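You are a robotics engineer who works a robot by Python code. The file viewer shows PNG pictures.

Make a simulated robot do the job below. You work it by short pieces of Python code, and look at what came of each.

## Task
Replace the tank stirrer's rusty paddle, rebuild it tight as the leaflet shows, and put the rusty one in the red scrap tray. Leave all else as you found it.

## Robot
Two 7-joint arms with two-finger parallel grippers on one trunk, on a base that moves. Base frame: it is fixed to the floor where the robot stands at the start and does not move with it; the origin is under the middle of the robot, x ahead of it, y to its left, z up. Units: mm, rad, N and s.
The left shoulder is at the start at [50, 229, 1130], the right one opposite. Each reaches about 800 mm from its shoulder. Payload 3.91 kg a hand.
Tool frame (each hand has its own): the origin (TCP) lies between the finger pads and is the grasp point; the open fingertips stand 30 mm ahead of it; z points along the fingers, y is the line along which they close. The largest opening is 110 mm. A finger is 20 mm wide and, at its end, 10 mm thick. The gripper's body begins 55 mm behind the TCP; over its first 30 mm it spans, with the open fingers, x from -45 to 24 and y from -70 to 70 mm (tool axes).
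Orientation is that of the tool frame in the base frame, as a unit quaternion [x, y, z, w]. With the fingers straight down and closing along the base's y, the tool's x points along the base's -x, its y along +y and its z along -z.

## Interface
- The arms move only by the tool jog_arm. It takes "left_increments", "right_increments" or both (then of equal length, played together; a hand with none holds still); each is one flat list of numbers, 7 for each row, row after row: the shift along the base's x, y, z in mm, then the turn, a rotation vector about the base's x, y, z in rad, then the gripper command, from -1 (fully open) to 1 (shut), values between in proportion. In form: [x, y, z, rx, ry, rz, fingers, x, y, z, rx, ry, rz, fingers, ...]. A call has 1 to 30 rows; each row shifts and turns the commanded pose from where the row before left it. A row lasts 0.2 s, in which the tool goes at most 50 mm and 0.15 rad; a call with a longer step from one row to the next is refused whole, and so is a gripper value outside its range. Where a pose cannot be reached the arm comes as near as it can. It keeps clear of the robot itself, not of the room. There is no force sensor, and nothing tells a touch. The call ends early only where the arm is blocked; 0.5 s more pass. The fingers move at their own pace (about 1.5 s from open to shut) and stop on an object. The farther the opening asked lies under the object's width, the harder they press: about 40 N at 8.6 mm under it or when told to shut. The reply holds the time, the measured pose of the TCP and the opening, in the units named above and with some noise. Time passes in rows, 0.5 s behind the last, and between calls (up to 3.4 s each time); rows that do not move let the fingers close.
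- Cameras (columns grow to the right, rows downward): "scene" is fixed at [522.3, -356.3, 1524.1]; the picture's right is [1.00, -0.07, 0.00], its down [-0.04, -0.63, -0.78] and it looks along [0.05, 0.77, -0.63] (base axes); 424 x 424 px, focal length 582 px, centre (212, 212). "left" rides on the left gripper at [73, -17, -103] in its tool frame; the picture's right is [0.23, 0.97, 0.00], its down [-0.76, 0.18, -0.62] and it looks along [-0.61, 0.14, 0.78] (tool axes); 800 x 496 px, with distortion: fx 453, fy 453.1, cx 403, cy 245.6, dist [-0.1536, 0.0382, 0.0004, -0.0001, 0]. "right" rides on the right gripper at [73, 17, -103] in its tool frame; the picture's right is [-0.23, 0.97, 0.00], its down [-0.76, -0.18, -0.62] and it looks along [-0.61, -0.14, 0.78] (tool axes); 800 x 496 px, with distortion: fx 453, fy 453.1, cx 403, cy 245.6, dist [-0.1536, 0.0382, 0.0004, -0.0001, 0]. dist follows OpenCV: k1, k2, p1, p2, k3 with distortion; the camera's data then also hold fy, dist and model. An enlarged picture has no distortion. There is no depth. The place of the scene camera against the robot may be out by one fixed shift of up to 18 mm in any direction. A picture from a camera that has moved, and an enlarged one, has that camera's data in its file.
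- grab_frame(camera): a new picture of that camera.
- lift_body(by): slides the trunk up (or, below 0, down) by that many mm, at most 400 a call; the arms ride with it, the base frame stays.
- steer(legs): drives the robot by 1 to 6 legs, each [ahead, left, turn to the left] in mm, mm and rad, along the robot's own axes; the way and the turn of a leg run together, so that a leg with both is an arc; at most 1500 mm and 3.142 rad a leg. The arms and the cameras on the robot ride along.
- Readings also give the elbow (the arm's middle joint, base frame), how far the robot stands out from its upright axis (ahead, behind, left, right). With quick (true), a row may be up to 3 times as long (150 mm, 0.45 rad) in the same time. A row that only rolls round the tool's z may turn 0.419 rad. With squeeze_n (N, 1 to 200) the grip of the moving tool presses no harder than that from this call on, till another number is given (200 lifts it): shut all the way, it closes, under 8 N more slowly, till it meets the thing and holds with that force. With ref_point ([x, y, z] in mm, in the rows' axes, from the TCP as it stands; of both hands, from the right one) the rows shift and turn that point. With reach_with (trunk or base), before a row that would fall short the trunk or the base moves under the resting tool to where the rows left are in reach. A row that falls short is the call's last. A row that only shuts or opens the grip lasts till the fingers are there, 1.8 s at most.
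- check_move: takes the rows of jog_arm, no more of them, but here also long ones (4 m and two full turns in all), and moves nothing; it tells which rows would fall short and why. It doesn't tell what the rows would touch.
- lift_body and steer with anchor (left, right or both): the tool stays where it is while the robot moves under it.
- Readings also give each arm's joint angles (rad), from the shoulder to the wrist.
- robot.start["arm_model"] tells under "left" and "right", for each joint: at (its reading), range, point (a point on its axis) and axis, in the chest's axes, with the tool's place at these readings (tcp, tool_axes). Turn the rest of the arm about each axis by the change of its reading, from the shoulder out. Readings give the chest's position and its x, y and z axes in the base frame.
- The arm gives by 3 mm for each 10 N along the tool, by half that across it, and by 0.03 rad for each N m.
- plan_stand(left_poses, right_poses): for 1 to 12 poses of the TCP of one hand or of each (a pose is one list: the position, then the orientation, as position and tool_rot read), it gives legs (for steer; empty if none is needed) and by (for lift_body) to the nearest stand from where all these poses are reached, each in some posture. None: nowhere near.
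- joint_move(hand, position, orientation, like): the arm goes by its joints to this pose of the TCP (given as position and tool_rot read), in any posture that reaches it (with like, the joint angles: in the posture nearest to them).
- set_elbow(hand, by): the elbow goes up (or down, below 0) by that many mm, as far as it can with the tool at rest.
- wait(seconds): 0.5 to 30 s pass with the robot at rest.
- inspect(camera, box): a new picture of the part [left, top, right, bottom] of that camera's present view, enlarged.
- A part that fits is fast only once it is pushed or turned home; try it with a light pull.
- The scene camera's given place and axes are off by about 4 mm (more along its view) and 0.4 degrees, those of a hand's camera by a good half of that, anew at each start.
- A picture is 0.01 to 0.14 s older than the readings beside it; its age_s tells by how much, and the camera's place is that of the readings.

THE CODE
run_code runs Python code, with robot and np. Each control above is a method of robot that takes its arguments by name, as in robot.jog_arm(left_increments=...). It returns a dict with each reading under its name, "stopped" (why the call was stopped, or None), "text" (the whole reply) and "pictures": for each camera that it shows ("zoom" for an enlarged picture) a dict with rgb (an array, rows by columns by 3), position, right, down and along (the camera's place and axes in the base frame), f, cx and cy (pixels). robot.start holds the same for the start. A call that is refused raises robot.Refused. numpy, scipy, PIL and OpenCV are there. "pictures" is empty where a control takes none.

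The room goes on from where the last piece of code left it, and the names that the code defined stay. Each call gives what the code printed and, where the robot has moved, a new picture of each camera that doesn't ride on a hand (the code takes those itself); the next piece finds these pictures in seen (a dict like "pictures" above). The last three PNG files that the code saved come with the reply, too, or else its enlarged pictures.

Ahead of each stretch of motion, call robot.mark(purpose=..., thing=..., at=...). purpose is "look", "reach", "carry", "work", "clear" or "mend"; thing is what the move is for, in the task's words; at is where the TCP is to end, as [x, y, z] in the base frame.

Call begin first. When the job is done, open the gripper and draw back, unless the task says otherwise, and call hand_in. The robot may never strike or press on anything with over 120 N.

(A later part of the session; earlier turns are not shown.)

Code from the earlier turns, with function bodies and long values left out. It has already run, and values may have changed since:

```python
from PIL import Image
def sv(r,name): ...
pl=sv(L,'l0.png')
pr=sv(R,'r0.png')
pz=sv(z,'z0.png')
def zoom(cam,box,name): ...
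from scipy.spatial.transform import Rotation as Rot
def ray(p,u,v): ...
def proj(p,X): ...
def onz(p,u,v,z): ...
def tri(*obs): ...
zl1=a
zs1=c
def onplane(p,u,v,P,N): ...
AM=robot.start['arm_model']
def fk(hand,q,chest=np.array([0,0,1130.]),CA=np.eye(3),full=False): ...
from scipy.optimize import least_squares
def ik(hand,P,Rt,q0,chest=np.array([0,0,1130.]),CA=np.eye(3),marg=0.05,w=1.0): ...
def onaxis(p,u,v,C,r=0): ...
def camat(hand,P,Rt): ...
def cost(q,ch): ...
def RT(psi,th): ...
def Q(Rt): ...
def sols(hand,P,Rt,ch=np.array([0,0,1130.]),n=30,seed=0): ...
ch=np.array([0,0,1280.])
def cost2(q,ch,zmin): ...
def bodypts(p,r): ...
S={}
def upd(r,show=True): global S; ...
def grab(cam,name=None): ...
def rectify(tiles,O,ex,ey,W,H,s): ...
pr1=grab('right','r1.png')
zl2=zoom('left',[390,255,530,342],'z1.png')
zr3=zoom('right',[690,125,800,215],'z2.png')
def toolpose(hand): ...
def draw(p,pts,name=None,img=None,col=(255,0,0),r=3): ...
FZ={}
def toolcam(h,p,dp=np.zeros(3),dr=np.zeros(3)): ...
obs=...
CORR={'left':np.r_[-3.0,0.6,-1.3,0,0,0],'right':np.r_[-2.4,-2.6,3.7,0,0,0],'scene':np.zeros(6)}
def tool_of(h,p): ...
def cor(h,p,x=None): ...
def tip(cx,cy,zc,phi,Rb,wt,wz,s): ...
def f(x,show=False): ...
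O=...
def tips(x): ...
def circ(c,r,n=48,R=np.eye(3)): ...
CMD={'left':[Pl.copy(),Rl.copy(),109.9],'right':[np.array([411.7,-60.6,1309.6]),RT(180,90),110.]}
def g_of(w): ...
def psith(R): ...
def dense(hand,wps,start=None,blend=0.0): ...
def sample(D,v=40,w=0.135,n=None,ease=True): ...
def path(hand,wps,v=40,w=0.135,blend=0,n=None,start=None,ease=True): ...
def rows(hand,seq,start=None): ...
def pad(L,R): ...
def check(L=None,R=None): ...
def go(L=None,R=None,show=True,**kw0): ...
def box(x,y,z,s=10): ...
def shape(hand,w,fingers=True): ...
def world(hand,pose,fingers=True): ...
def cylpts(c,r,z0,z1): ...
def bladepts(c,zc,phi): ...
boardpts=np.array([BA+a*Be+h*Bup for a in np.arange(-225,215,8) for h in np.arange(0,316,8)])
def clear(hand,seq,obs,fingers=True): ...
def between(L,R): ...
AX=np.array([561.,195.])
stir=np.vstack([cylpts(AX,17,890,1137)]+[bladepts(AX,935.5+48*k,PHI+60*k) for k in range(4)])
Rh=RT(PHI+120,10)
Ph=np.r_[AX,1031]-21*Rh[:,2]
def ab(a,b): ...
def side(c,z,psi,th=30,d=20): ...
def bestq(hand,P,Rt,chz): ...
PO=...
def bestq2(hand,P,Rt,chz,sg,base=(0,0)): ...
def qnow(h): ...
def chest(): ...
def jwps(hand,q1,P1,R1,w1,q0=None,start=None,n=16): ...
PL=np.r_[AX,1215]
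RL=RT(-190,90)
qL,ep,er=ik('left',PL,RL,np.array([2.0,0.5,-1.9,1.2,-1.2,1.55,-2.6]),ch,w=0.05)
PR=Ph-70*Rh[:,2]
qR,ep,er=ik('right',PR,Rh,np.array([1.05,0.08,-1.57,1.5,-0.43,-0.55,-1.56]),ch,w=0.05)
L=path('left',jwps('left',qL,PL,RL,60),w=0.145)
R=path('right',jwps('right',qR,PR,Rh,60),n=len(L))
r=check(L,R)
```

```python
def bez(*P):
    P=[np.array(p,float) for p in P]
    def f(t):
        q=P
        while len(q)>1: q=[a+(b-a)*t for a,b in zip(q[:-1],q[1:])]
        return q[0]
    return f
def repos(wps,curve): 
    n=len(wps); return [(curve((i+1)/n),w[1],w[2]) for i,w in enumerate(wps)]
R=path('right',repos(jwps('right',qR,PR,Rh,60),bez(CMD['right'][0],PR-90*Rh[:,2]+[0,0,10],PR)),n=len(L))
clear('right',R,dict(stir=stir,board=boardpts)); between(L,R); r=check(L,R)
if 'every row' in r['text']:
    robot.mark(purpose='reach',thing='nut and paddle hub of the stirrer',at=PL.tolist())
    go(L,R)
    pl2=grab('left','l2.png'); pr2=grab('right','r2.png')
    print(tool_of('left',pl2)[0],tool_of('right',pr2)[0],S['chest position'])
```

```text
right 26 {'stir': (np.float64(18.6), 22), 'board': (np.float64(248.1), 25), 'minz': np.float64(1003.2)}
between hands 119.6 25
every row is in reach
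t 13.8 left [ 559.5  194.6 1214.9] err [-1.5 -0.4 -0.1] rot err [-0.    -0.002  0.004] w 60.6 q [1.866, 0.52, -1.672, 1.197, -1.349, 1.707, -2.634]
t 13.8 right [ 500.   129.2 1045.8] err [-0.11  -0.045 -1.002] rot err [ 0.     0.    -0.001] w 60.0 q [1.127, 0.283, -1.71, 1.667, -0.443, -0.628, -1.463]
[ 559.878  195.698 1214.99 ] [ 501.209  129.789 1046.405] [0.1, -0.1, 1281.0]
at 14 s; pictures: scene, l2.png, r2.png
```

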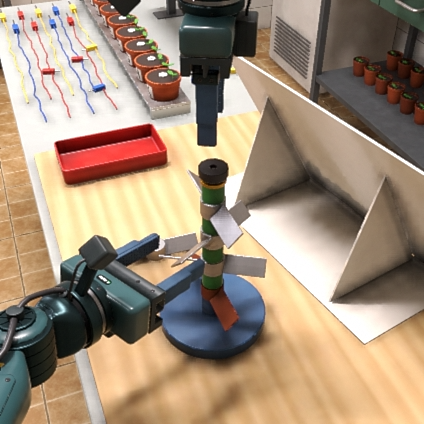

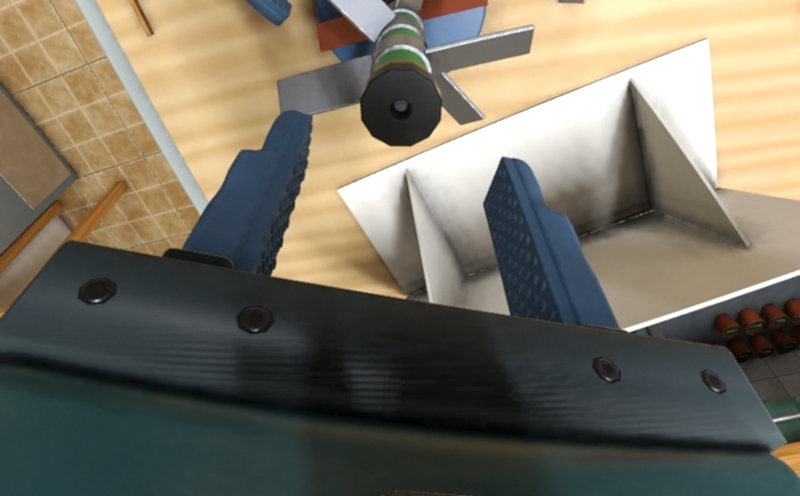

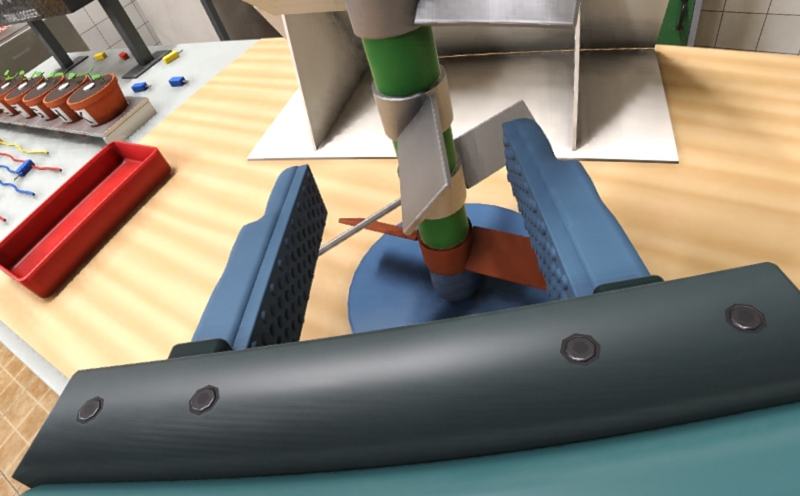

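```python
def Z(cam,box): return robot.inspect(camera=cam,box=box)['pictures']['zoom']
def save(name,*ps,cols=2):
    ims=[p['rgb'] if isinstance(p,dict) else p for p in ps]
    H=max(i.shape[0] for i in ims); W=max(i.shape[1] for i in ims); H=int(np.ceil(H/100)*100); W=int(np.ceil(W/100)*100)
    cols=min(cols,len(ims)); rws=-(-len(ims)//cols); out=np.zeros((H*rws,W*cols,3),np.uint8)
    for k,i in enumerate(ims): out[(k//cols)*H:(k//cols)*H+i.shape[0],(k%cols)*W:(k%cols)*W+i.shape[1]]=i
    Image.fromarray(out).save(name)
A1=Z('left',[332,62,472,149]); A2=Z('left',[265,0,545,174]); A3=Z('left',[260,100,400,187]); A4=Z('left',[440,145,580,232])
B1=Z('right',[300,70,560,231]); B2=Z('right',[320,180,560,329]); B3=Z('right',[230,140,370,227]); B4=Z('right',[470,90,690,226])
save('a.png',A1,A2,A3,A4); save('b.png',B1,B2,B3,B4)
C1=Z('scene',[170,100,260,190]); C2=Z('scene',[140,220,230,310]); C3=Z('scene',[310,270,400,360]); C4=Z('scene',[200,190,290,280])
save('c.png',C1,C2,C3,C4)
```

```text
at 14 s; pictures: a.png, b.png, c.png
```

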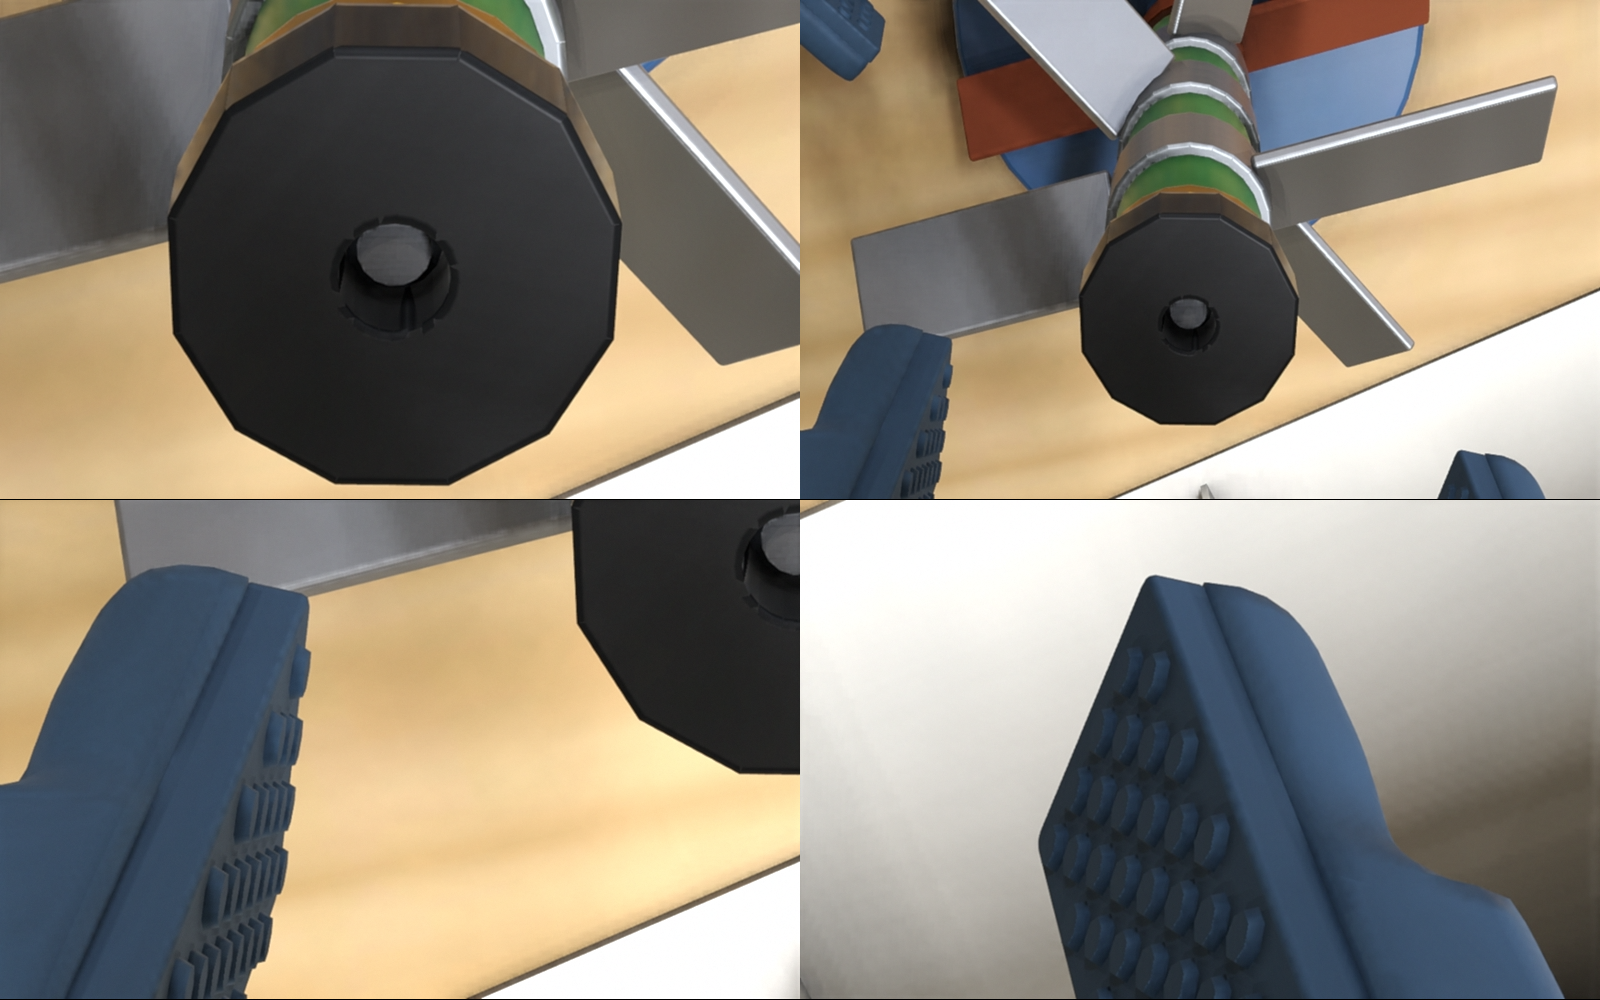

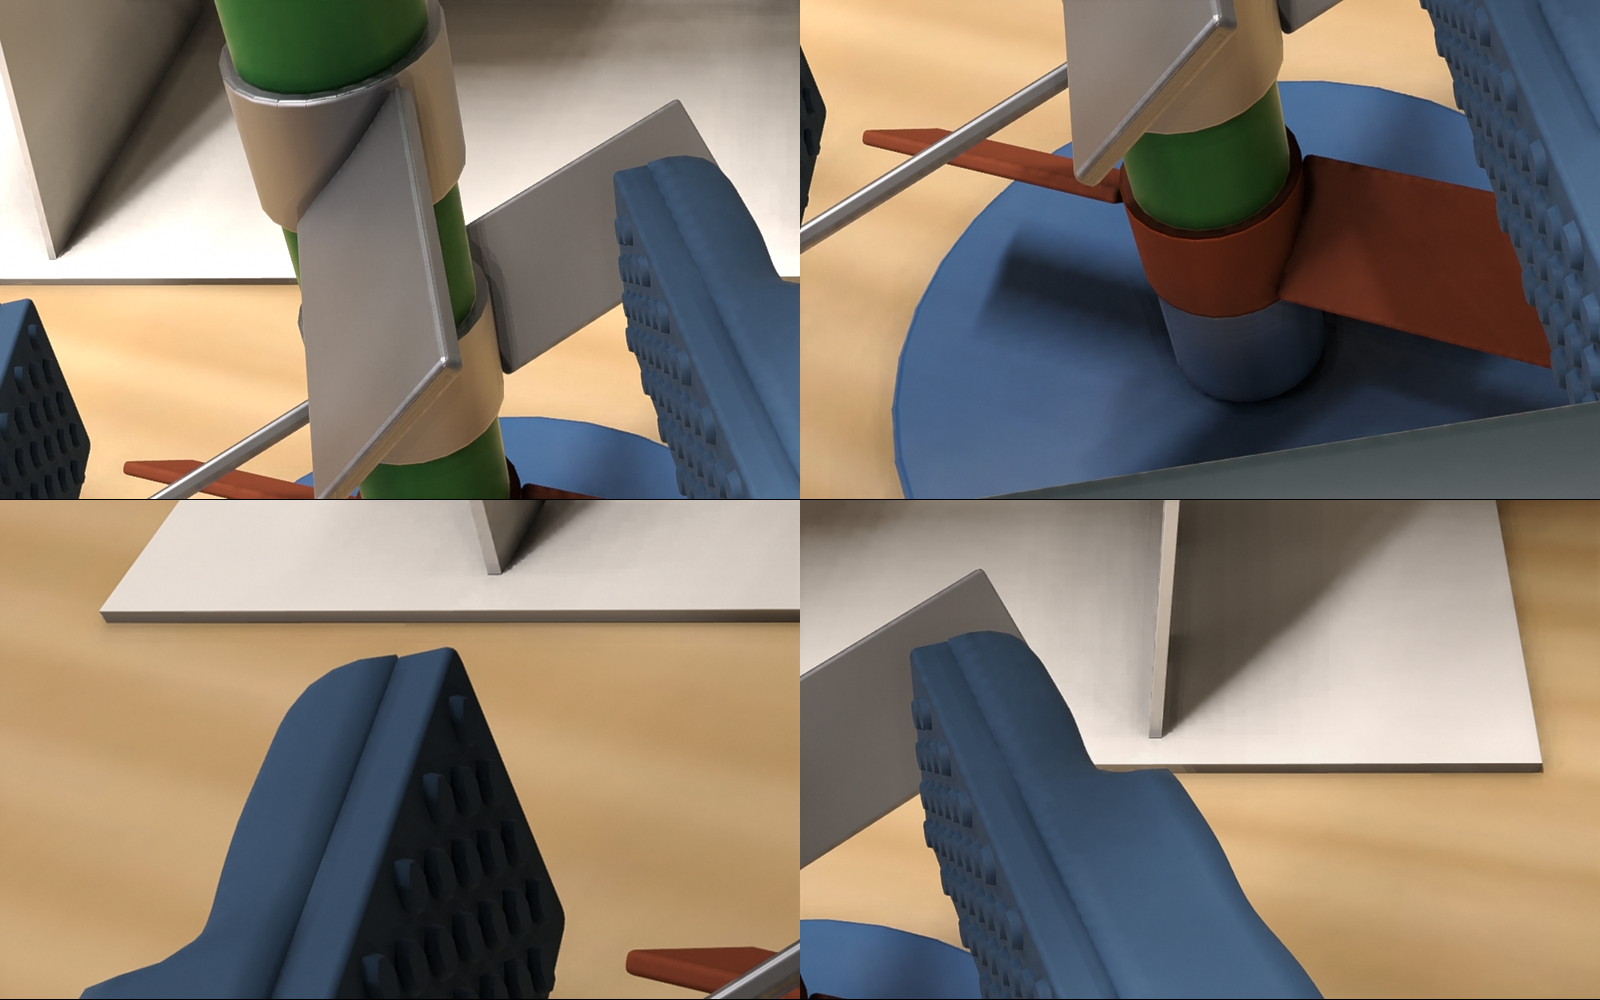

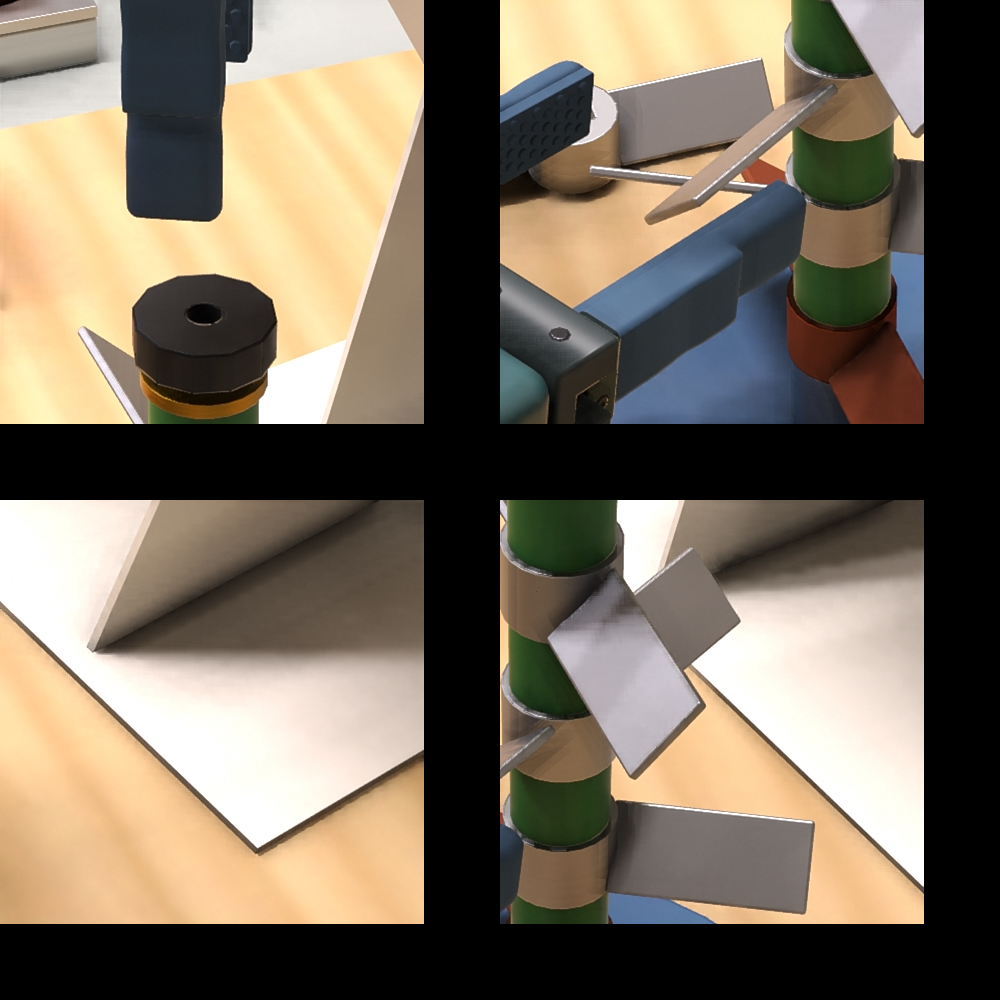

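```python
A5=Z('left',[310,150,450,237]); A6=Z('left',[600,20,740,107]); A7=Z('left',[560,250,700,337]); B5=Z('right',[330,0,600,167])
save('a.png',A5,A6,A7,B5)
```

```text
at 14 s; pictures: a.png
```

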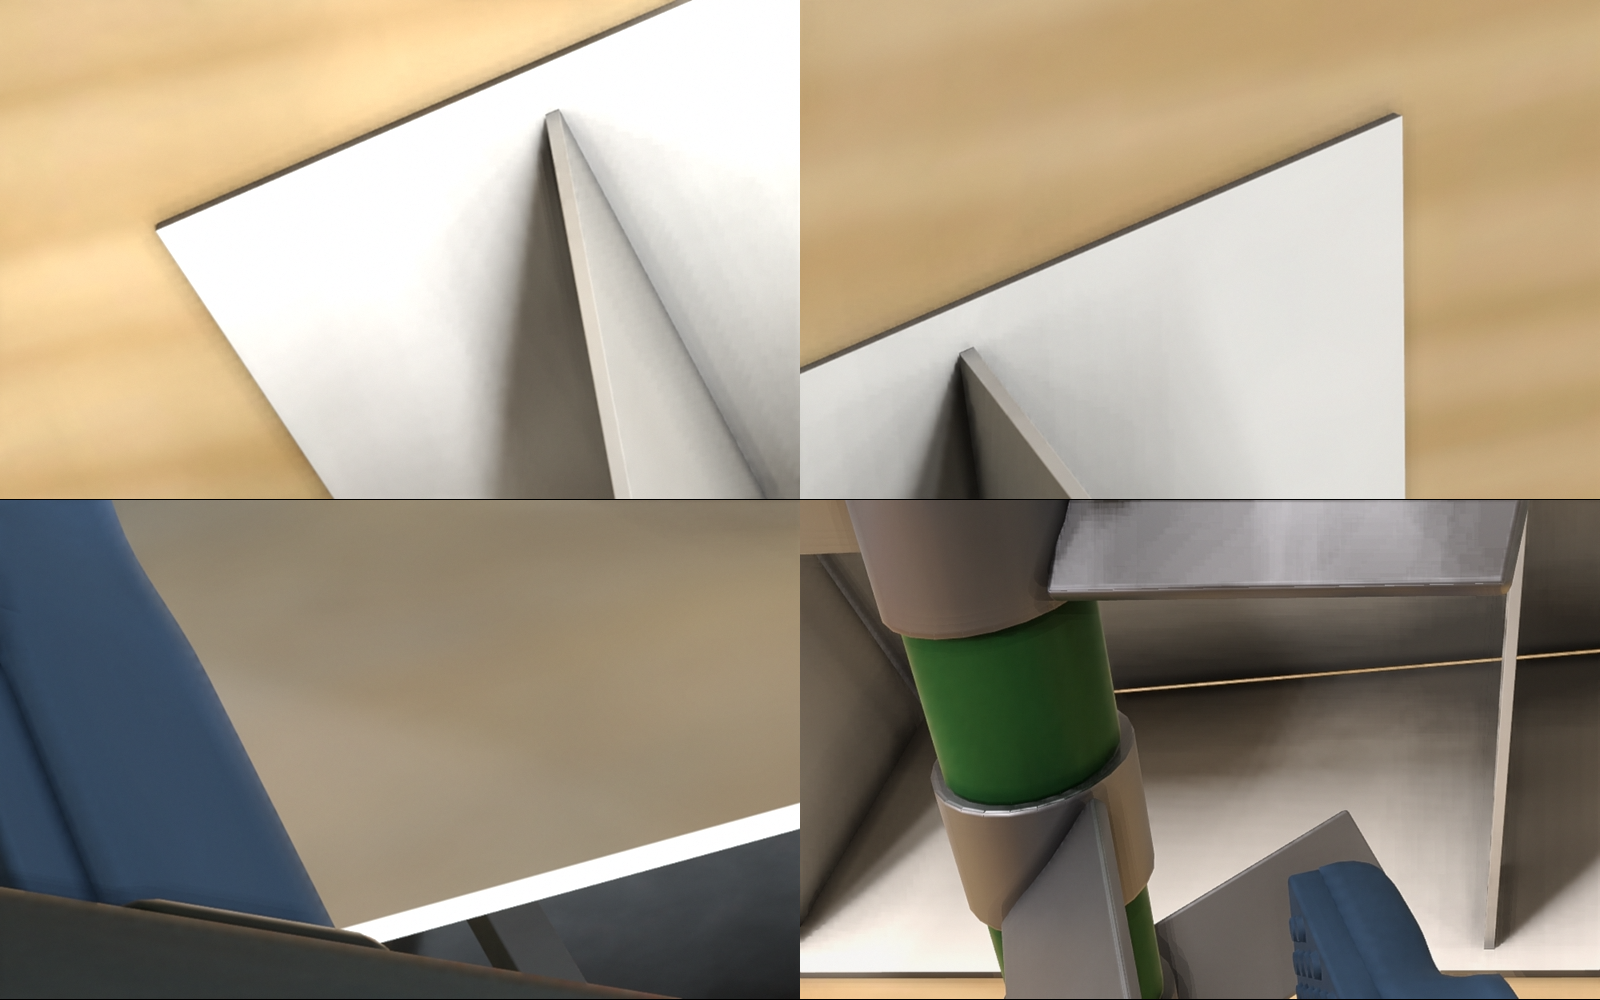

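```python
class BAdj:
    def __init__(s): s.par={}; s.pri={}; s.obs=[]
    def P(s,n,v,sig=None):
        if n not in s.par:
            s.par[n]=np.atleast_1d(np.array(v,float))
            if sig is not None: s.pri[n]=(s.par[n].copy(),np.array(sig,float))
    def view(s,h,p):
        if h=='scene': return None
        k=('v',h)+tuple(np.round(p['position'],1)); s.P(k,np.zeros(6),[.4,.4,.4,.001,.001,.001]); return k
    def cam(s,x,h,p,k,cache):
        key=(id(p),)
        if key not in cache:
            q=cor(h,p,x[h])
            if k is not None:
                Rr=Rot.from_rotvec(x[k][3:]).as_matrix(); q.update(position=q['position']+x[k][:3],right=Rr@q['right'],down=Rr@q['down'],along=Rr@q['along'])
            cache[key]=q
        return cache[key]
    def pt(s,h,p,u,v,fn,sig=0.3,tag=''): s.obs.append(('pt',h,p,s.view(h,p),u,v,fn,sig,tag))
    def tool(s,h,p,u,v,fn,sig=0.15,tag=''): s.obs.append(('tool',h,p,None,u,v,fn,sig,tag))
    def ring(s,h,p,u,v,fn,sig=0.3,tag=''): s.obs.append(('ring',h,p,s.view(h,p),u,v,fn,sig,tag))
    def sil(s,h,p,u,v,fn,sig=0.3,tag=''): s.obs.append(('sil',h,p,s.view(h,p),u,v,fn,sig,tag))
    def res(s,x,show=False):
        out=[];cache={}
        for kind,h,p,k,u,v,fn,sig,tag in s.obs:
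            if kind=='tool': q=toolcam(h,p,x[h][:3],x[h][3:])
            else: q=s.cam(x,h,p,k,cache)
            if kind in('pt','tool'):
                X=np.array(fn(x),float); e=(proj(q,X)[0]-[u,v])*np.linalg.norm(X-q['position'])/q['f']
            elif kind=='ring':
                cx,cy,z,r=fn(x); X=onz(q,u,v,z); o,d=ray(q,u,v); n=X[:2]-[cx,cy]; nn=np.linalg.norm(n); c_=(n/nn)@d[:2]/abs(d[2]); e=np.array([(nn-r)/np.sqrt(1+c_**2)])
            else:
                cx,cy,r=fn(x); o,d=ray(q,u,v); hh=d[:2]/np.linalg.norm(d[:2]); w_=np.array([cx,cy])-o[:2]; e=np.array([abs(hh[0]*w_[1]-hh[1]*w_[0])-r])
            if show is True or (show and np.abs(e).max()>show*sig): print(kind,h,tag,(u,v),e)
            out+=list(e/sig)
        for n,(m,sg) in s.pri.items(): out+=list((x[n]-m)/sg)
        return np.array(out)
    def solve(s,show=2.5):
        names=list(s.par); sz=[len(s.par[n]) for n in names]
        def un(v): return dict(zip(names,np.split(v,np.cumsum(sz)[:-1])))
        r=least_squares(lambda v:s.res(un(v)),np.concatenate([s.par[n] for n in names]),loss='soft_l1',f_scale=1.5,x_scale='jac',max_nfev=40)
        s.par=un(r.x); sd=un(np.sqrt(np.diag(np.linalg.pinv(r.jac.T@r.jac)))); s.res(s.par,show); print('cost',r.cost,len(r.fun))
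        for n in names:
            if not isinstance(n,tuple): print(n,np.round(s.par[n],4).tolist(),'+-',np.round(sd[n],3).tolist())
        return s.par
Bq=BAdj()
for h in('left','right'): Bq.P(h,np.zeros(6),[2.5,2.5,2.5,.004,.004,.004])
Bq.P('scene',np.zeros(6),[10,10,10,.007,.007,.007])
Bq.P('ax',[561,195]);Bq.P('z0',[935.5,48]);Bq.P('phi',[-72.8]*4,2);Bq.P('blade',[69,9,8.5]);Bq.P('nut',[1136,18,0.]);Bq.P('fin',[10,1,30,0],[1,2,0.3,0.3])
Bq.P('K1',[768,135,878]);Bq.P('K2',[558,495,878]);Bq.P('G1',[739,215,878]);Bq.P('G2',[633,450,878]);Bq.P('hub',[15.5,14,12]);Bq.P('sp',[472,329,900])
TP=lambda k,o,s_:(lambda x:tip(*x['ax'],x['z0'][0]+x['z0'][1]*k,x['phi'][k]+60*k+o,*x['blade'],s_))
for h,p,k,o,s_,u,v in O: Bq.pt(h,p,u,v,TP(k,o,s_),0.8,f'tip{k},{o},{s_}')
for h,p,k,o,s_,u,v in [('left',A2,3,0,1,754,80),('left',A2,3,0,-1,741,161),('left',A2,3,180,-1,52,240),('left',A2,2,0,1,611,346),('left',A2,2,0,-1,549,365),('left',A2,0,0,-1,159,80),('left',A2,0,0,1,171,159),
     ('right',B1,2,180,1,450,366),('right',B2,2,180,-1,283,178),('right',B1,1,0,1,678,102),('right',B2,0,180,1,65,136),('right',B5,3,180,-1,705,89),('left',zl2,3,180,1,621,233),('left',zl2,3,180,-1,650,253),('left',zl1,0,180,1,120,474),('left',zl1,0,180,-1,155,483)]:
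    Bq.pt(h,p,u,v,TP(k,o,s_),0.7,f'tip{k},{o},{s_}')
NT=lambda x:np.r_[x['ax'],x['nut'][0]]
Bq.pt('scene',zs1,205.5,70,NT);Bq.pt('right',zr3,539,341,NT);Bq.pt('scene',C1,204.5,314,NT)
vs=[(335,483),(451,484),(550,434),(613,339),(621,223),(567,116),(461,48),(334,46),(226,111),(168,217),(173,333),(236,429)]
an=[np.degrees(np.arctan2(*(onz(cor('left',A1),u,v,1136)[:2]-onz(cor('left',A1),394,277,1136)[:2])[::-1])) for u,v in vs]; print(np.round(an,1))
Bq.par['nut'][2]=an[0]%30
for (u,v),a_ in zip(vs,an):
    k=round((a_-an[0]%30)/30); Bq.pt('left',A1,u,v,lambda x,k=k:np.r_[x['ax']+x['nut'][1]*np.array([np.cos(np.radians(x['nut'][2]+30*k)),np.sin(np.radians(x['nut'][2]+30*k))]),x['nut'][0]-0.4],0.4,'nutv')
for n_,h,p,u,v,sg in [('K1','right',B4,742,264,.4),('K1','scene',C3,258,348,.4),('K1','left',A5,156,231,.4),('K1','right',pr1,586,217,1.5),('K1','right',pr,623,289,1.5),('K2','right',B3,100,111,.4),('K2','left',A6,602,117,.4),('K2','left',pl,508,266,1.2),
      ('G1','right',B4,356,238,.4),('G1','scene',C3,93,150,.4),('G1','left',A5,553,111,.4),('G2','right',B3,494,74,.4),('G2','left',A6,166,349,.4),('sp','left',zl1,390.5,300,.3),('sp','scene',pz,106,200.5,.6)]:
    Bq.pt(h,p,u,v,lambda x,n_=n_:x[n_],sg,n_)
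FT=lambda sx,sy,w:(lambda x:[sx*x['fin'][0]+x['fin'][3],sy*(w/2+x['fin'][1]),x['fin'][2]])
for h in obs:
    for t,sx,sy,u,v in obs[h]: Bq.tool(h,FZ[h,t],u,v,FT(sx,sy,110),tag='fin110')
for h,p,sx,sy,u,v in [('left',A3,1,-1,309,95),('left',A4,1,1,350,75),('left',A4,-1,1,237,343),('right',B3,1,-1,455,146),('right',B3,-1,-1,566,415),('right',B4,1,1,110,149)]:
    Bq.tool(h,p,u,v,FT(sx,sy,60.3 if h=='left' else 60.0),0.2,tag='fin60')
HR=lambda k,s_:(lambda x:(*x['ax'],x['z0'][0]+x['z0'][1]*k+s_*x['hub'][2],x['hub'][0]))
for p,k,s_,uv in [(B2,0,-1,[(360,297),(400,316),(450,312),(478,301)]),(B2,1,-1,[(345,134),(400,131),(450,109)]),(B1,2,1,[(221,65),(250,97),(300,106),(360,93),(440,35)]),(B5,3,-1,[(85,122),(130,138),(200,129),(250,111)])]:
    for u,v in uv: Bq.ring('right',p,u,v,HR(k,s_),0.3,f'hub{k}')
for p,uv in [(B5,[(106,150),(137,257),(302,125),(318,220)]),(B2,[(325,170),(484,125)])]:
    for u,v in uv: Bq.sil('right',p,u,v,lambda x:(*x['ax'],x['hub'][1]),0.2,'spacer')
X=Bq.solve()
```

```text
[ -12.5   18.1   47.2   77.   107.   136.9  167.2 -162.7 -132.3 -102.1  -72.2  -42.2]
pt left tip3,180,1 (621, 233) [17.009  0.999]
pt left tip3,180,-1 (650, 253) [-0.275  8.972]
cost 446.20153828478294 240
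left [-3.3092, -0.1904, 0.5404, -0.0061, -0.0098, -0.0016] +- [0.529, 0.279, 0.61, 0.002, 0.002, 0.001]
right [-3.5733, -2.9567, 4.9113, -0.0008, -0.002, -0.0007] +- [0.541, 0.225, 0.592, 0.001, 0.002, 0.001]
scene [2.9269, -1.0002, -7.9972, -0.0001, -0.0055, 0.0035] +- [1.872, 2.808, 1.839, 0.003, 0.002, 0.003]
ax [564.9708, 195.1913] +- [0.533, 0.331]
z0 [932.3958, 47.8048] +- [0.81, 0.169]
phi [-72.3462, -72.9175, -72.589, -72.5832] +- [0.272, 0.371, 0.23, 0.231]
blade [69.5659, 9.019, 8.5184] +- [0.212, 0.152, 0.215]
nut [1132.3854, 18.0892, 17.5174] +- [0.656, 0.132, 0.366]
fin [9.818, 0.878, 29.5383, -0.6031] +- [0.061, 0.179, 0.443, 0.422]
K1 [770.5353, 132.5464, 873.3415] +- [1.192, 0.522, 1.213]
K2 [567.2213, 501.6298, 873.8013] +- [0.783, 1.419, 1.428]
G1 [739.3409, 211.3365, 873.1278] +- [1.109, 0.643, 1.267]
G2 [616.2665, 432.3109, 874.3336] +- [0.87, 1.291, 1.49]
hub [15.8353, 13.9265, 10.8362] +- [0.193, 0.093, 0.135]
sp [482.7239, 331.3731, 892.6181] +- [0.839, 0.554, 1.333]
at 14 s; pictures: none, as the robot has not moved
```

```python
for k in range(4):
    for o in (0,180):
        for s_ in (1,-1): print(k,o,s_,proj(cor('left',zl2,X['left']),TP(k,o,s_)(X))[0])
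Bq.obs=[o for o in Bq.obs if o[2] is not zl2]
X=Bq.solve(1.8)
for k in range(4):
    for o in (0,180):
        for s_ in (1,-1): print(k,o,s_,proj(cor('left',zl2,X['left']),TP(k,o,s_)(X))[0])
```

```text
0 0 1 [691.022 388.677]
0 0 -1 [658.939 441.825]
0 180 1 [152.907 525.158]
0 180 -1 [129.907 430.411]
1 0 1 [622.832 216.333]
1 0 -1 [650.376 236.506]
1 180 1 [404.846 811.797]
1 180 -1 [310.851 751.904]
2 0 1 [413.598 332.83 ]
2 0 -1 [451.568 263.979]
2 180 1 [802.073 816.916]
2 180 -1 [695.187 835.247]
3 0 1 [383.548 762.163]
3 0 -1 [346.912 632.051]
3 180 1 [1058.229  573.628]
3 180 -1 [1004.     634.716]
cost 27.708432538582592 236
left [-3.5733, 0.3659, 0.5022, -0.0029, -0.0061, -0.0003] +- [0.492, 0.265, 0.554, 0.001, 0.002, 0.001]
right [-3.1758, -3.0389, 5.2139, -0.0011, -0.0033, -0.0011] +- [0.496, 0.225, 0.54, 0.001, 0.002, 0.001]
scene [2.9862, 0.3009, -8.4028, -0.0002, -0.0029, 0.0035] +- [1.907, 2.763, 1.767, 0.003, 0.002, 0.003]
ax [563.8933, 194.8327] +- [0.642, 0.324]
z0 [933.1608, 47.7604] +- [0.798, 0.164]
phi [-72.611, -72.968, -72.5243, -72.8333] +- [0.269, 0.37, 0.232, 0.222]
blade [69.3452, 9.0084, 8.5564] +- [0.206, 0.151, 0.213]
nut [1133.0716, 17.9784, 17.4582] +- [0.627, 0.128, 0.366]
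fin [9.8113, 0.862, 29.7613, -0.3834] +- [0.06, 0.175, 0.332, 0.367]
K1 [767.8787, 131.917, 874.877] +- [1.232, 0.512, 1.203]
K2 [565.9243, 499.7483, 874.5599] +- [0.853, 1.4, 1.435]
G1 [736.7742, 210.2778, 874.6809] +- [1.172, 0.629, 1.265]
G2 [614.6239, 430.4175, 875.3909] +- [0.949, 1.274, 1.499]
hub [15.7906, 13.8744, 10.8363] +- [0.195, 0.093, 0.135]
sp [481.3476, 330.696, 894.0374] +- [0.883, 0.546, 1.326]
0 0 1 [697.648 406.   ]
0 0 -1 [665.063 459.028]
0 180 1 [159.239 539.853]
0 180 -1 [136.457 444.662]
1 0 1 [629.49  233.039]
1 0 -1 [656.884 253.057]
1 180 1 [411.345 828.647]
1 180 -1 [317.015 768.116]
2 0 1 [419.994 350.405]
2 0 -1 [457.789 281.044]
2 180 1 [809.657 834.443]
2 180 -1 [702.267 852.49 ]
3 0 1 [390.381 778.937]
3 0 -1 [353.855 647.988]
3 180 1 [1066.015  593.386]
3 180 -1 [1011.054  654.265]
at 14 s; pictures: none, as the robot has not moved
```

```python
Bq.pt('left',zl2,621,233,TP(1,0,1),0.7,'t');Bq.pt('left',zl2,650,253,TP(1,0,-1),0.7,'t')
X=Bq.solve(1.8)
for h in CORR: CORR[h]=X[h].copy()
AX=X['ax'].copy(); PHI=float(X['phi'].mean())
q=cor('scene',C1)
for n_,(u,v) in dict(nut_topfront=(203,358),nut_botfront=(203,391),wash_topfront=(203,404),wash_botfront=(203,418)).items(): print(n_,onaxis(q,u,v,np.r_[AX,0],17.5 if 'nut' in n_ else 16))
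print(onaxis(q,140,380,np.r_[AX,0]),onaxis(q,267,380,np.r_[AX,0]))
q=cor('right',zr3)
for n_,(u,v),r_ in (('nt',(468,285),17.9),('nb',(418,248),17.9),('wt',(405,240),16),('wb',(390,226),16),('hubtop',(305,148),14)): print(n_,onaxis(q,u,v,np.r_[AX,0],r_))
q=cor('right',B2); print('post bottom',onaxis(q,440,401,np.r_[AX,0],14),'rusty bottom',onaxis(q,420,317,np.r_[AX,0],15.8),'rusty top',onaxis(q,410,236,np.r_[AX,0],15.8))
q=cor('right',B3); print('table',onaxis(q,105,622,X['K2']),onaxis(q,105,122,X['K2']),onaxis(q,100,111,X['K2']))
```

```text
cost 28.73745174690891 240
left [-3.5335, 0.2018, 0.488, -0.0037, -0.0059, -0.001] +- [0.468, 0.233, 0.553, 0.001, 0.001, 0.001]
right [-3.1045, -2.9944, 5.201, -0.0008, -0.0033, -0.0011] +- [0.435, 0.223, 0.541, 0.001, 0.002, 0.001]
scene [2.9628, 0.2098, -8.2318, -0.0003, -0.0031, 0.0037] +- [1.902, 2.723, 1.759, 0.003, 0.002, 0.003]
ax [563.8555, 194.9588] +- [0.506, 0.305]
z0 [932.9695, 47.7981] +- [0.743, 0.161]
phi [-72.5759, -72.8194, -72.5036, -72.8091] +- [0.265, 0.355, 0.231, 0.222]
blade [69.3641, 9.0079, 8.5565] +- [0.193, 0.145, 0.207]
nut [1132.9939, 17.9873, 17.4841] +- [0.589, 0.126, 0.365]
fin [9.8103, 0.8683, 29.7552, -0.313] +- [0.061, 0.175, 0.331, 0.312]
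K1 [768.0937, 132.172, 874.5345] +- [1.007, 0.475, 1.118]
K2 [565.7804, 500.3086, 874.2749] +- [0.706, 1.304, 1.401]
G1 [736.9464, 210.6091, 874.3214] +- [0.957, 0.566, 1.185]
G2 [614.5784, 430.9559, 875.0508] +- [0.789, 1.172, 1.45]
hub [15.7858, 13.8827, 10.8424] +- [0.194, 0.092, 0.134]
sp [481.2915, 330.8664, 893.802] +- [0.779, 0.515, 1.273]
nut_topfront [ 562.192  177.532 1132.299]
nut_botfront [ 562.234  177.529 1122.504]
wash_topfront [ 562.355  179.024 1117.481]
wash_botfront [ 562.373  179.023 1113.226]
[ 547.772  195.615 1113.26 ] [ 579.268  193.444 1113.456]
nt [ 551.238  182.24  1132.745]
nb [ 551.171  182.3   1121.744]
wt [ 552.556  183.61  1117.253]
wb [ 552.314  183.828 1113.335]
hubtop [ 552.299  186.525 1087.934]
post bottom [552.494 186.049 894.971] rusty bottom [551.564 184.498 924.299] rusty top [552.885 183.494 946.123]
table [510.493 507.289 770.043] [566.796 500.049 872.126] [567.073 499.977 874.693]
at 14 s; pictures: none, as the robot has not moved
```

```python
T=872.0
HZ=[933.3+47.8*k for k in range(4)]
def meas(h,name=None):
    p=grab(h,name); P,Rt=tool_of(h,p); return P,Rt,p
def report(h):
    P,Rt,p=meas(h); print(h,'cam-pose',P,'err',P-CMD[h][0],'rot',Rot.from_matrix(Rt@CMD[h][1].T).as_rotvec(),'psi/th',np.round(psith(Rt),2)); return P,Rt,p
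Ph,Rh=side(AX,HZ[2],PHI+120,10,22)
offL=np.array([-1.0,0.4,0]); offR=np.array([0.7,0.3,-0.5])
L=path('left',[(np.r_[AX,1150]-offL,RT(-177.5,90),46)],v=20,n=6)
R=path('right',[(Ph-offR,Rh,46)],v=20,n=6)
between(L,R)
robot.mark(purpose='reach',thing='nut and paddle hub of the stirrer',at=[round(AX[0]),round(AX[1]),1150])
go(L,R)
P_,R_,p=report('left'); print('axis in tool',R_.T@(np.r_[AX,1133]-P_)); A1=Z('left',[290,100,490,224])
P_,R_,p=report('right'); print('hub in tool',R_.T@(np.r_[AX,HZ[2]]-P_)); B1=Z('right',[270,90,550,264])
save('a.png',draw(cor('left',A1),circ(np.r_[AX,1133],18,24)),draw(cor('right',B1),circ(np.r_[AX,HZ[2]+11],16,24)))
```

```text
between hands 52.7 5
t 15.8 left [ 565.9  196.8 1151.1] err [1.044 2.241 1.1  ] rot err [0.002 0.004 0.   ] w 46.2 q [1.765, 0.538, -1.709, 1.236, -1.4, 1.592, -2.41]
t 15.8 right [ 548.3  177.3 1032.8] err [-0.169 -1.43  -0.42 ] rot err [-0.     0.002 -0.   ] w 46.1 q [1.112, 0.084, -1.663, 1.323, -0.48, -0.478, -1.412]
left cam-pose [ 566.029  197.036 1150.612] err [1.173 2.477 0.612] rot [ 0.002  0.005 -0.001] psi/th [-177.53   89.74]
axis in tool [ 2.182 -2.02  17.617]
right cam-pose [ 548.11   177.519 1033.066] err [-0.359 -1.211 -0.154] rot [ 0.002  0.    -0.001] psi/th [47.28  9.92]
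hub in tool [-0.055 -0.257 23.861]
at 16 s; pictures: scene, a.png
```

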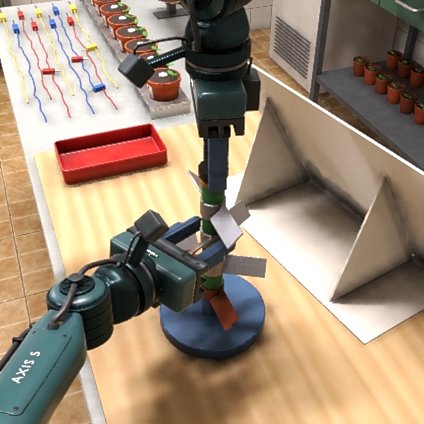

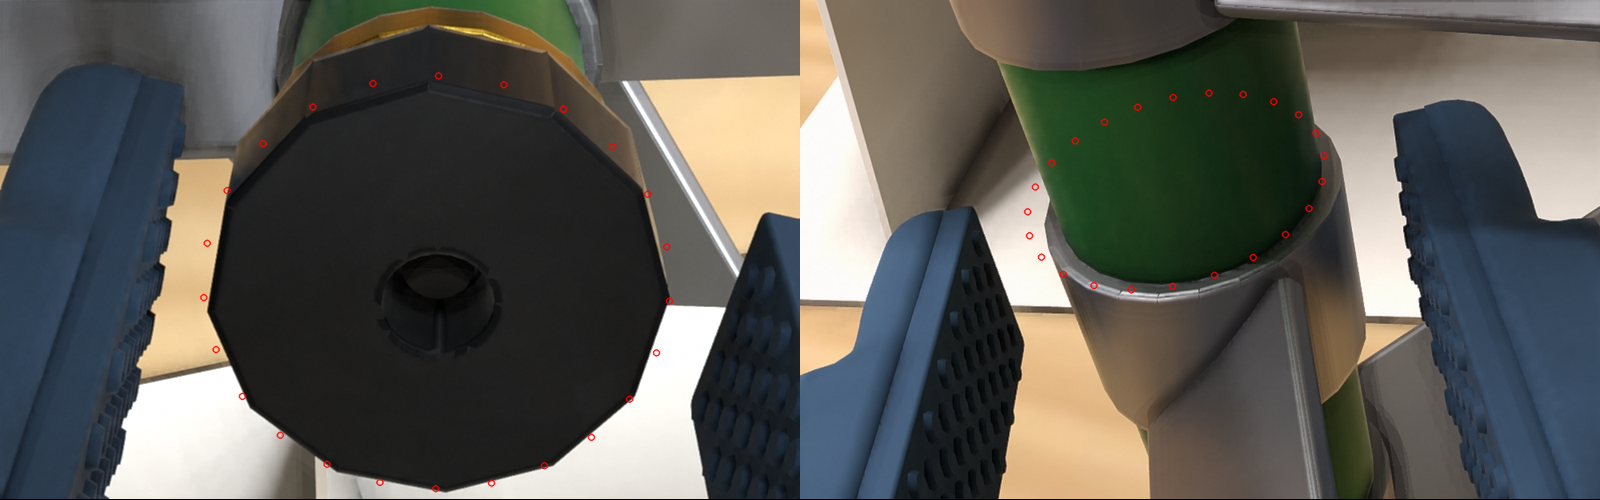

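```python
def fitring(q,pts,r=None,z=None,sil=(),rs=None,c0=None):
    c0=np.array(c0 if c0 is not None else np.r_[AX,z or 1000],float)
    def f(x):
        zz=x[2] if z is None else z; rr=x[3] if r is None else r; out=[]
        for u,v in pts:
            Xp=onz(q,u,v,zz); o,d=ray(q,u,v); n=Xp[:2]-x[:2]; nn=np.linalg.norm(n); c_=(n/nn)@d[:2]/abs(d[2]); out.append((nn-rr)/np.sqrt(1+c_**2))
        for u,v in sil:
            o,d=ray(q,u,v); hh=d[:2]/np.linalg.norm(d[:2]); w_=x[:2]-o[:2]; out.append(abs(hh[0]*w_[1]-hh[1]*w_[0])-rs)
        return np.r_[out,1e-4*(x[2]-c0[2]),1e-4*(x[3]-15)]
    s=least_squares(f,np.r_[c0,15]); x=s.x
    return np.array([x[0],x[1],x[2] if z is None else z]),round(float(x[3] if r is None else r),2),round(float(np.abs(s.fun).max()),2)
nv=[(430,82),(553,108),(643,191),(670,300),(634,398),(552,465),(445,491),(338,472),(250,406),(209,311),(229,200),(312,115)]
for kw in (dict(r=18),dict(z=1132.6)):
    c,rr,e=fitring(cor('left',A1),nv,c0=np.r_[AX,1133],**kw); P_,R_=tool_of('left',A1); print('nut',c,rr,e,R_.T@(c-P_))
hv=[(247,215),(246,236),(270,275),(330,297),(372,297),(430,283),(512,230),(539,175),(533,150)]
sl=[(203,70),(255,215),(498,30),(515,130)]
for kw in (dict(r=15.8),dict(z=HZ[2]+10.8)):
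    c,rr,e=fitring(cor('right',B1),hv,sil=sl,rs=13.9,c0=np.r_[AX,1040],**kw); P_,R_=tool_of('right',B1); print('hub',c,rr,e,R_.T@(c-[0,0,11]-P_))
for h,p in (('left',A1),('right',B1)):
    print(proj(toolcam(h,p,CORR[h][:3],CORR[h][3:]),[FT(sx,sy,46.1)(X) for sx in(1,-1) for sy in(-1,1)]))
    print(fk(h,qnow(h),np.array(S['chest position']))[0],fk(h,qnow(h),np.array([0,0,1280.]))[0],S['chest position'],S['chest axes'],S['robot x, y, heading'])
B2=Z('right',[520,0,800,174]); B3=Z('right',[100,0,380,174]); C1=Z('scene',[170,130,260,220]); save('a.png',B2,B3,C1)
```

```text
nut [ 564.528  195.338 1132.411] 18.0 0.08 [ 1.491 -1.672 18.204]
nut [ 564.424  195.309 1132.6  ] 17.97 0.08 [ 1.597 -1.696 18.015]
hub [ 564.595  193.506 1038.734] 15.8 0.18 [-1.3    1.274 23.504]
hub [ 563.835  192.458 1039.7  ] 15.58 0.34 [-0.569  1.425 22.071]
[[185.52   85.001]
 [764.472 211.318]
 [154.171 299.311]
 [690.356 406.537]]
[ 565.491  195.625 1150.631] [ 565.391  195.625 1149.631] [0.1, 0.0, 1281.0] [[1.0, 0.0, 0.0], [0.0, 1.0, 0.0], [0.0, 0.0, 1.0]] [-0.2, -1.7, 0.002]
[[171.968 205.32 ]
 [593.695 114.61 ]
 [224.292 345.422]
 [614.04  268.516]]
[ 547.663  178.116 1033.73 ] [ 547.563  178.116 1032.73 ] [0.1, 0.0, 1281.0] [[1.0, 0.0, 0.0], [0.0, 1.0, 0.0], [0.0, 0.0, 1.0]] [-0.2, -1.7, 0.002]
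at 16 s; pictures: a.png
```

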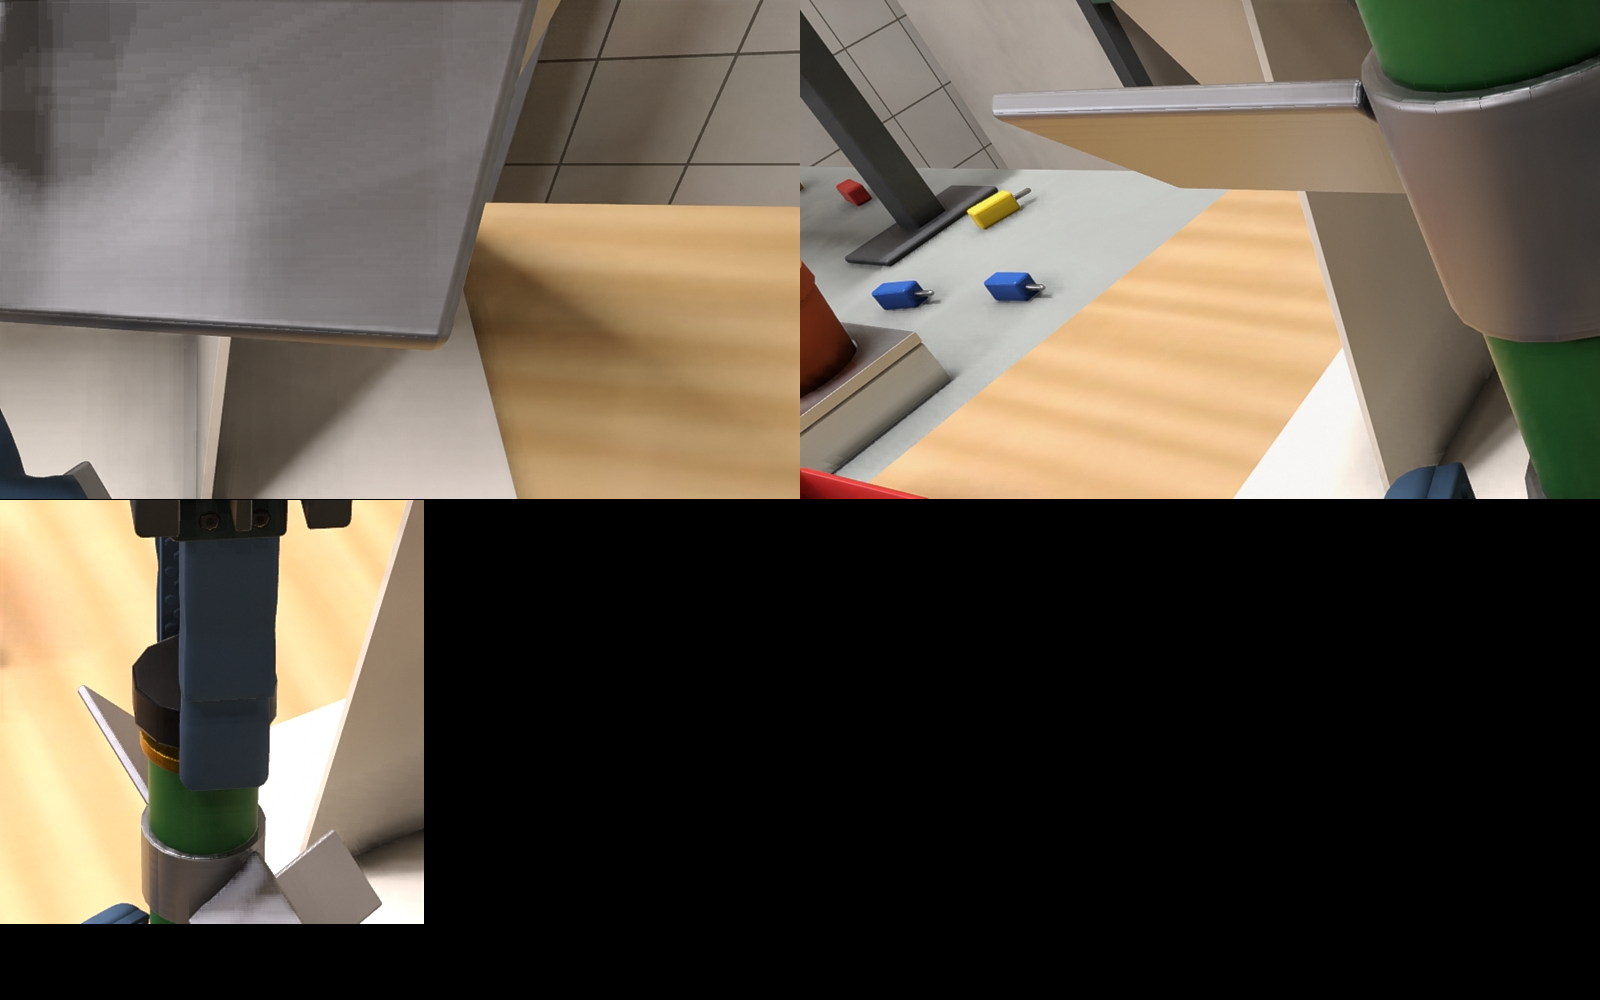

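```python
def shift(h,d=(0,0,0),w=None,dpsi=0): 
    a=CMD[h]; return [a[0]+np.array(d,float),Rot.from_rotvec([0,0,np.radians(dpsi)]).as_matrix()@a[1],a[2] if w is None else w]
dL=[-1.45,-1.65,-0.3]; dR=CMD['right'][1]@np.array([-1.0,1.35,0.3])
L=[shift('left',dL,42),shift('left',dL,42),shift('left',dL,38),shift('left',dL,0),shift('left',dL,0)]
R=[shift('right',dR,40),shift('right',dR,35),shift('right',dR,0),shift('right',dR,0),shift('right',dR,0)]
robot.mark(purpose='reach',thing='nut, with the paddle hub held',at=L[-1][0].round().tolist())
go(L,R)
report('left');report('right')
A1=Z('left',[290,100,490,224]); B1=Z('right',[270,90,550,264]); C1=Z('scene',[170,130,260,220]); C2=Z('scene',[150,250,280,380])
save('a.png',A1,B1,C1,C2)
```

```text
t 17.5 left [ 562.6  193.2 1150.1] err [-0.806  0.291  0.4  ] rot err [ 0.002  0.004 -0.002] w 33.5 q [1.765, 0.538, -1.709, 1.246, -1.4, 1.593, -2.402]
t 17.5 right [ 549.4  178.  1032.9] err [-0.144  0.095  0.717] rot err [0.001 0.002 0.001] w 32.8 q [1.108, 0.084, -1.66, 1.316, -0.487, -0.469, -1.408]
left cam-pose [ 563.21   194.    1149.852] err [-0.196  1.091  0.152] rot [ 0.     0.005 -0.001] psi/th [-177.58   89.72]
right cam-pose [ 548.369  176.768 1032.593] err [-1.175 -1.137  0.41 ] rot [ 0.003 -0.001 -0.002] psi/th [47.23  9.84]
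at 18 s; pictures: scene, a.png
```

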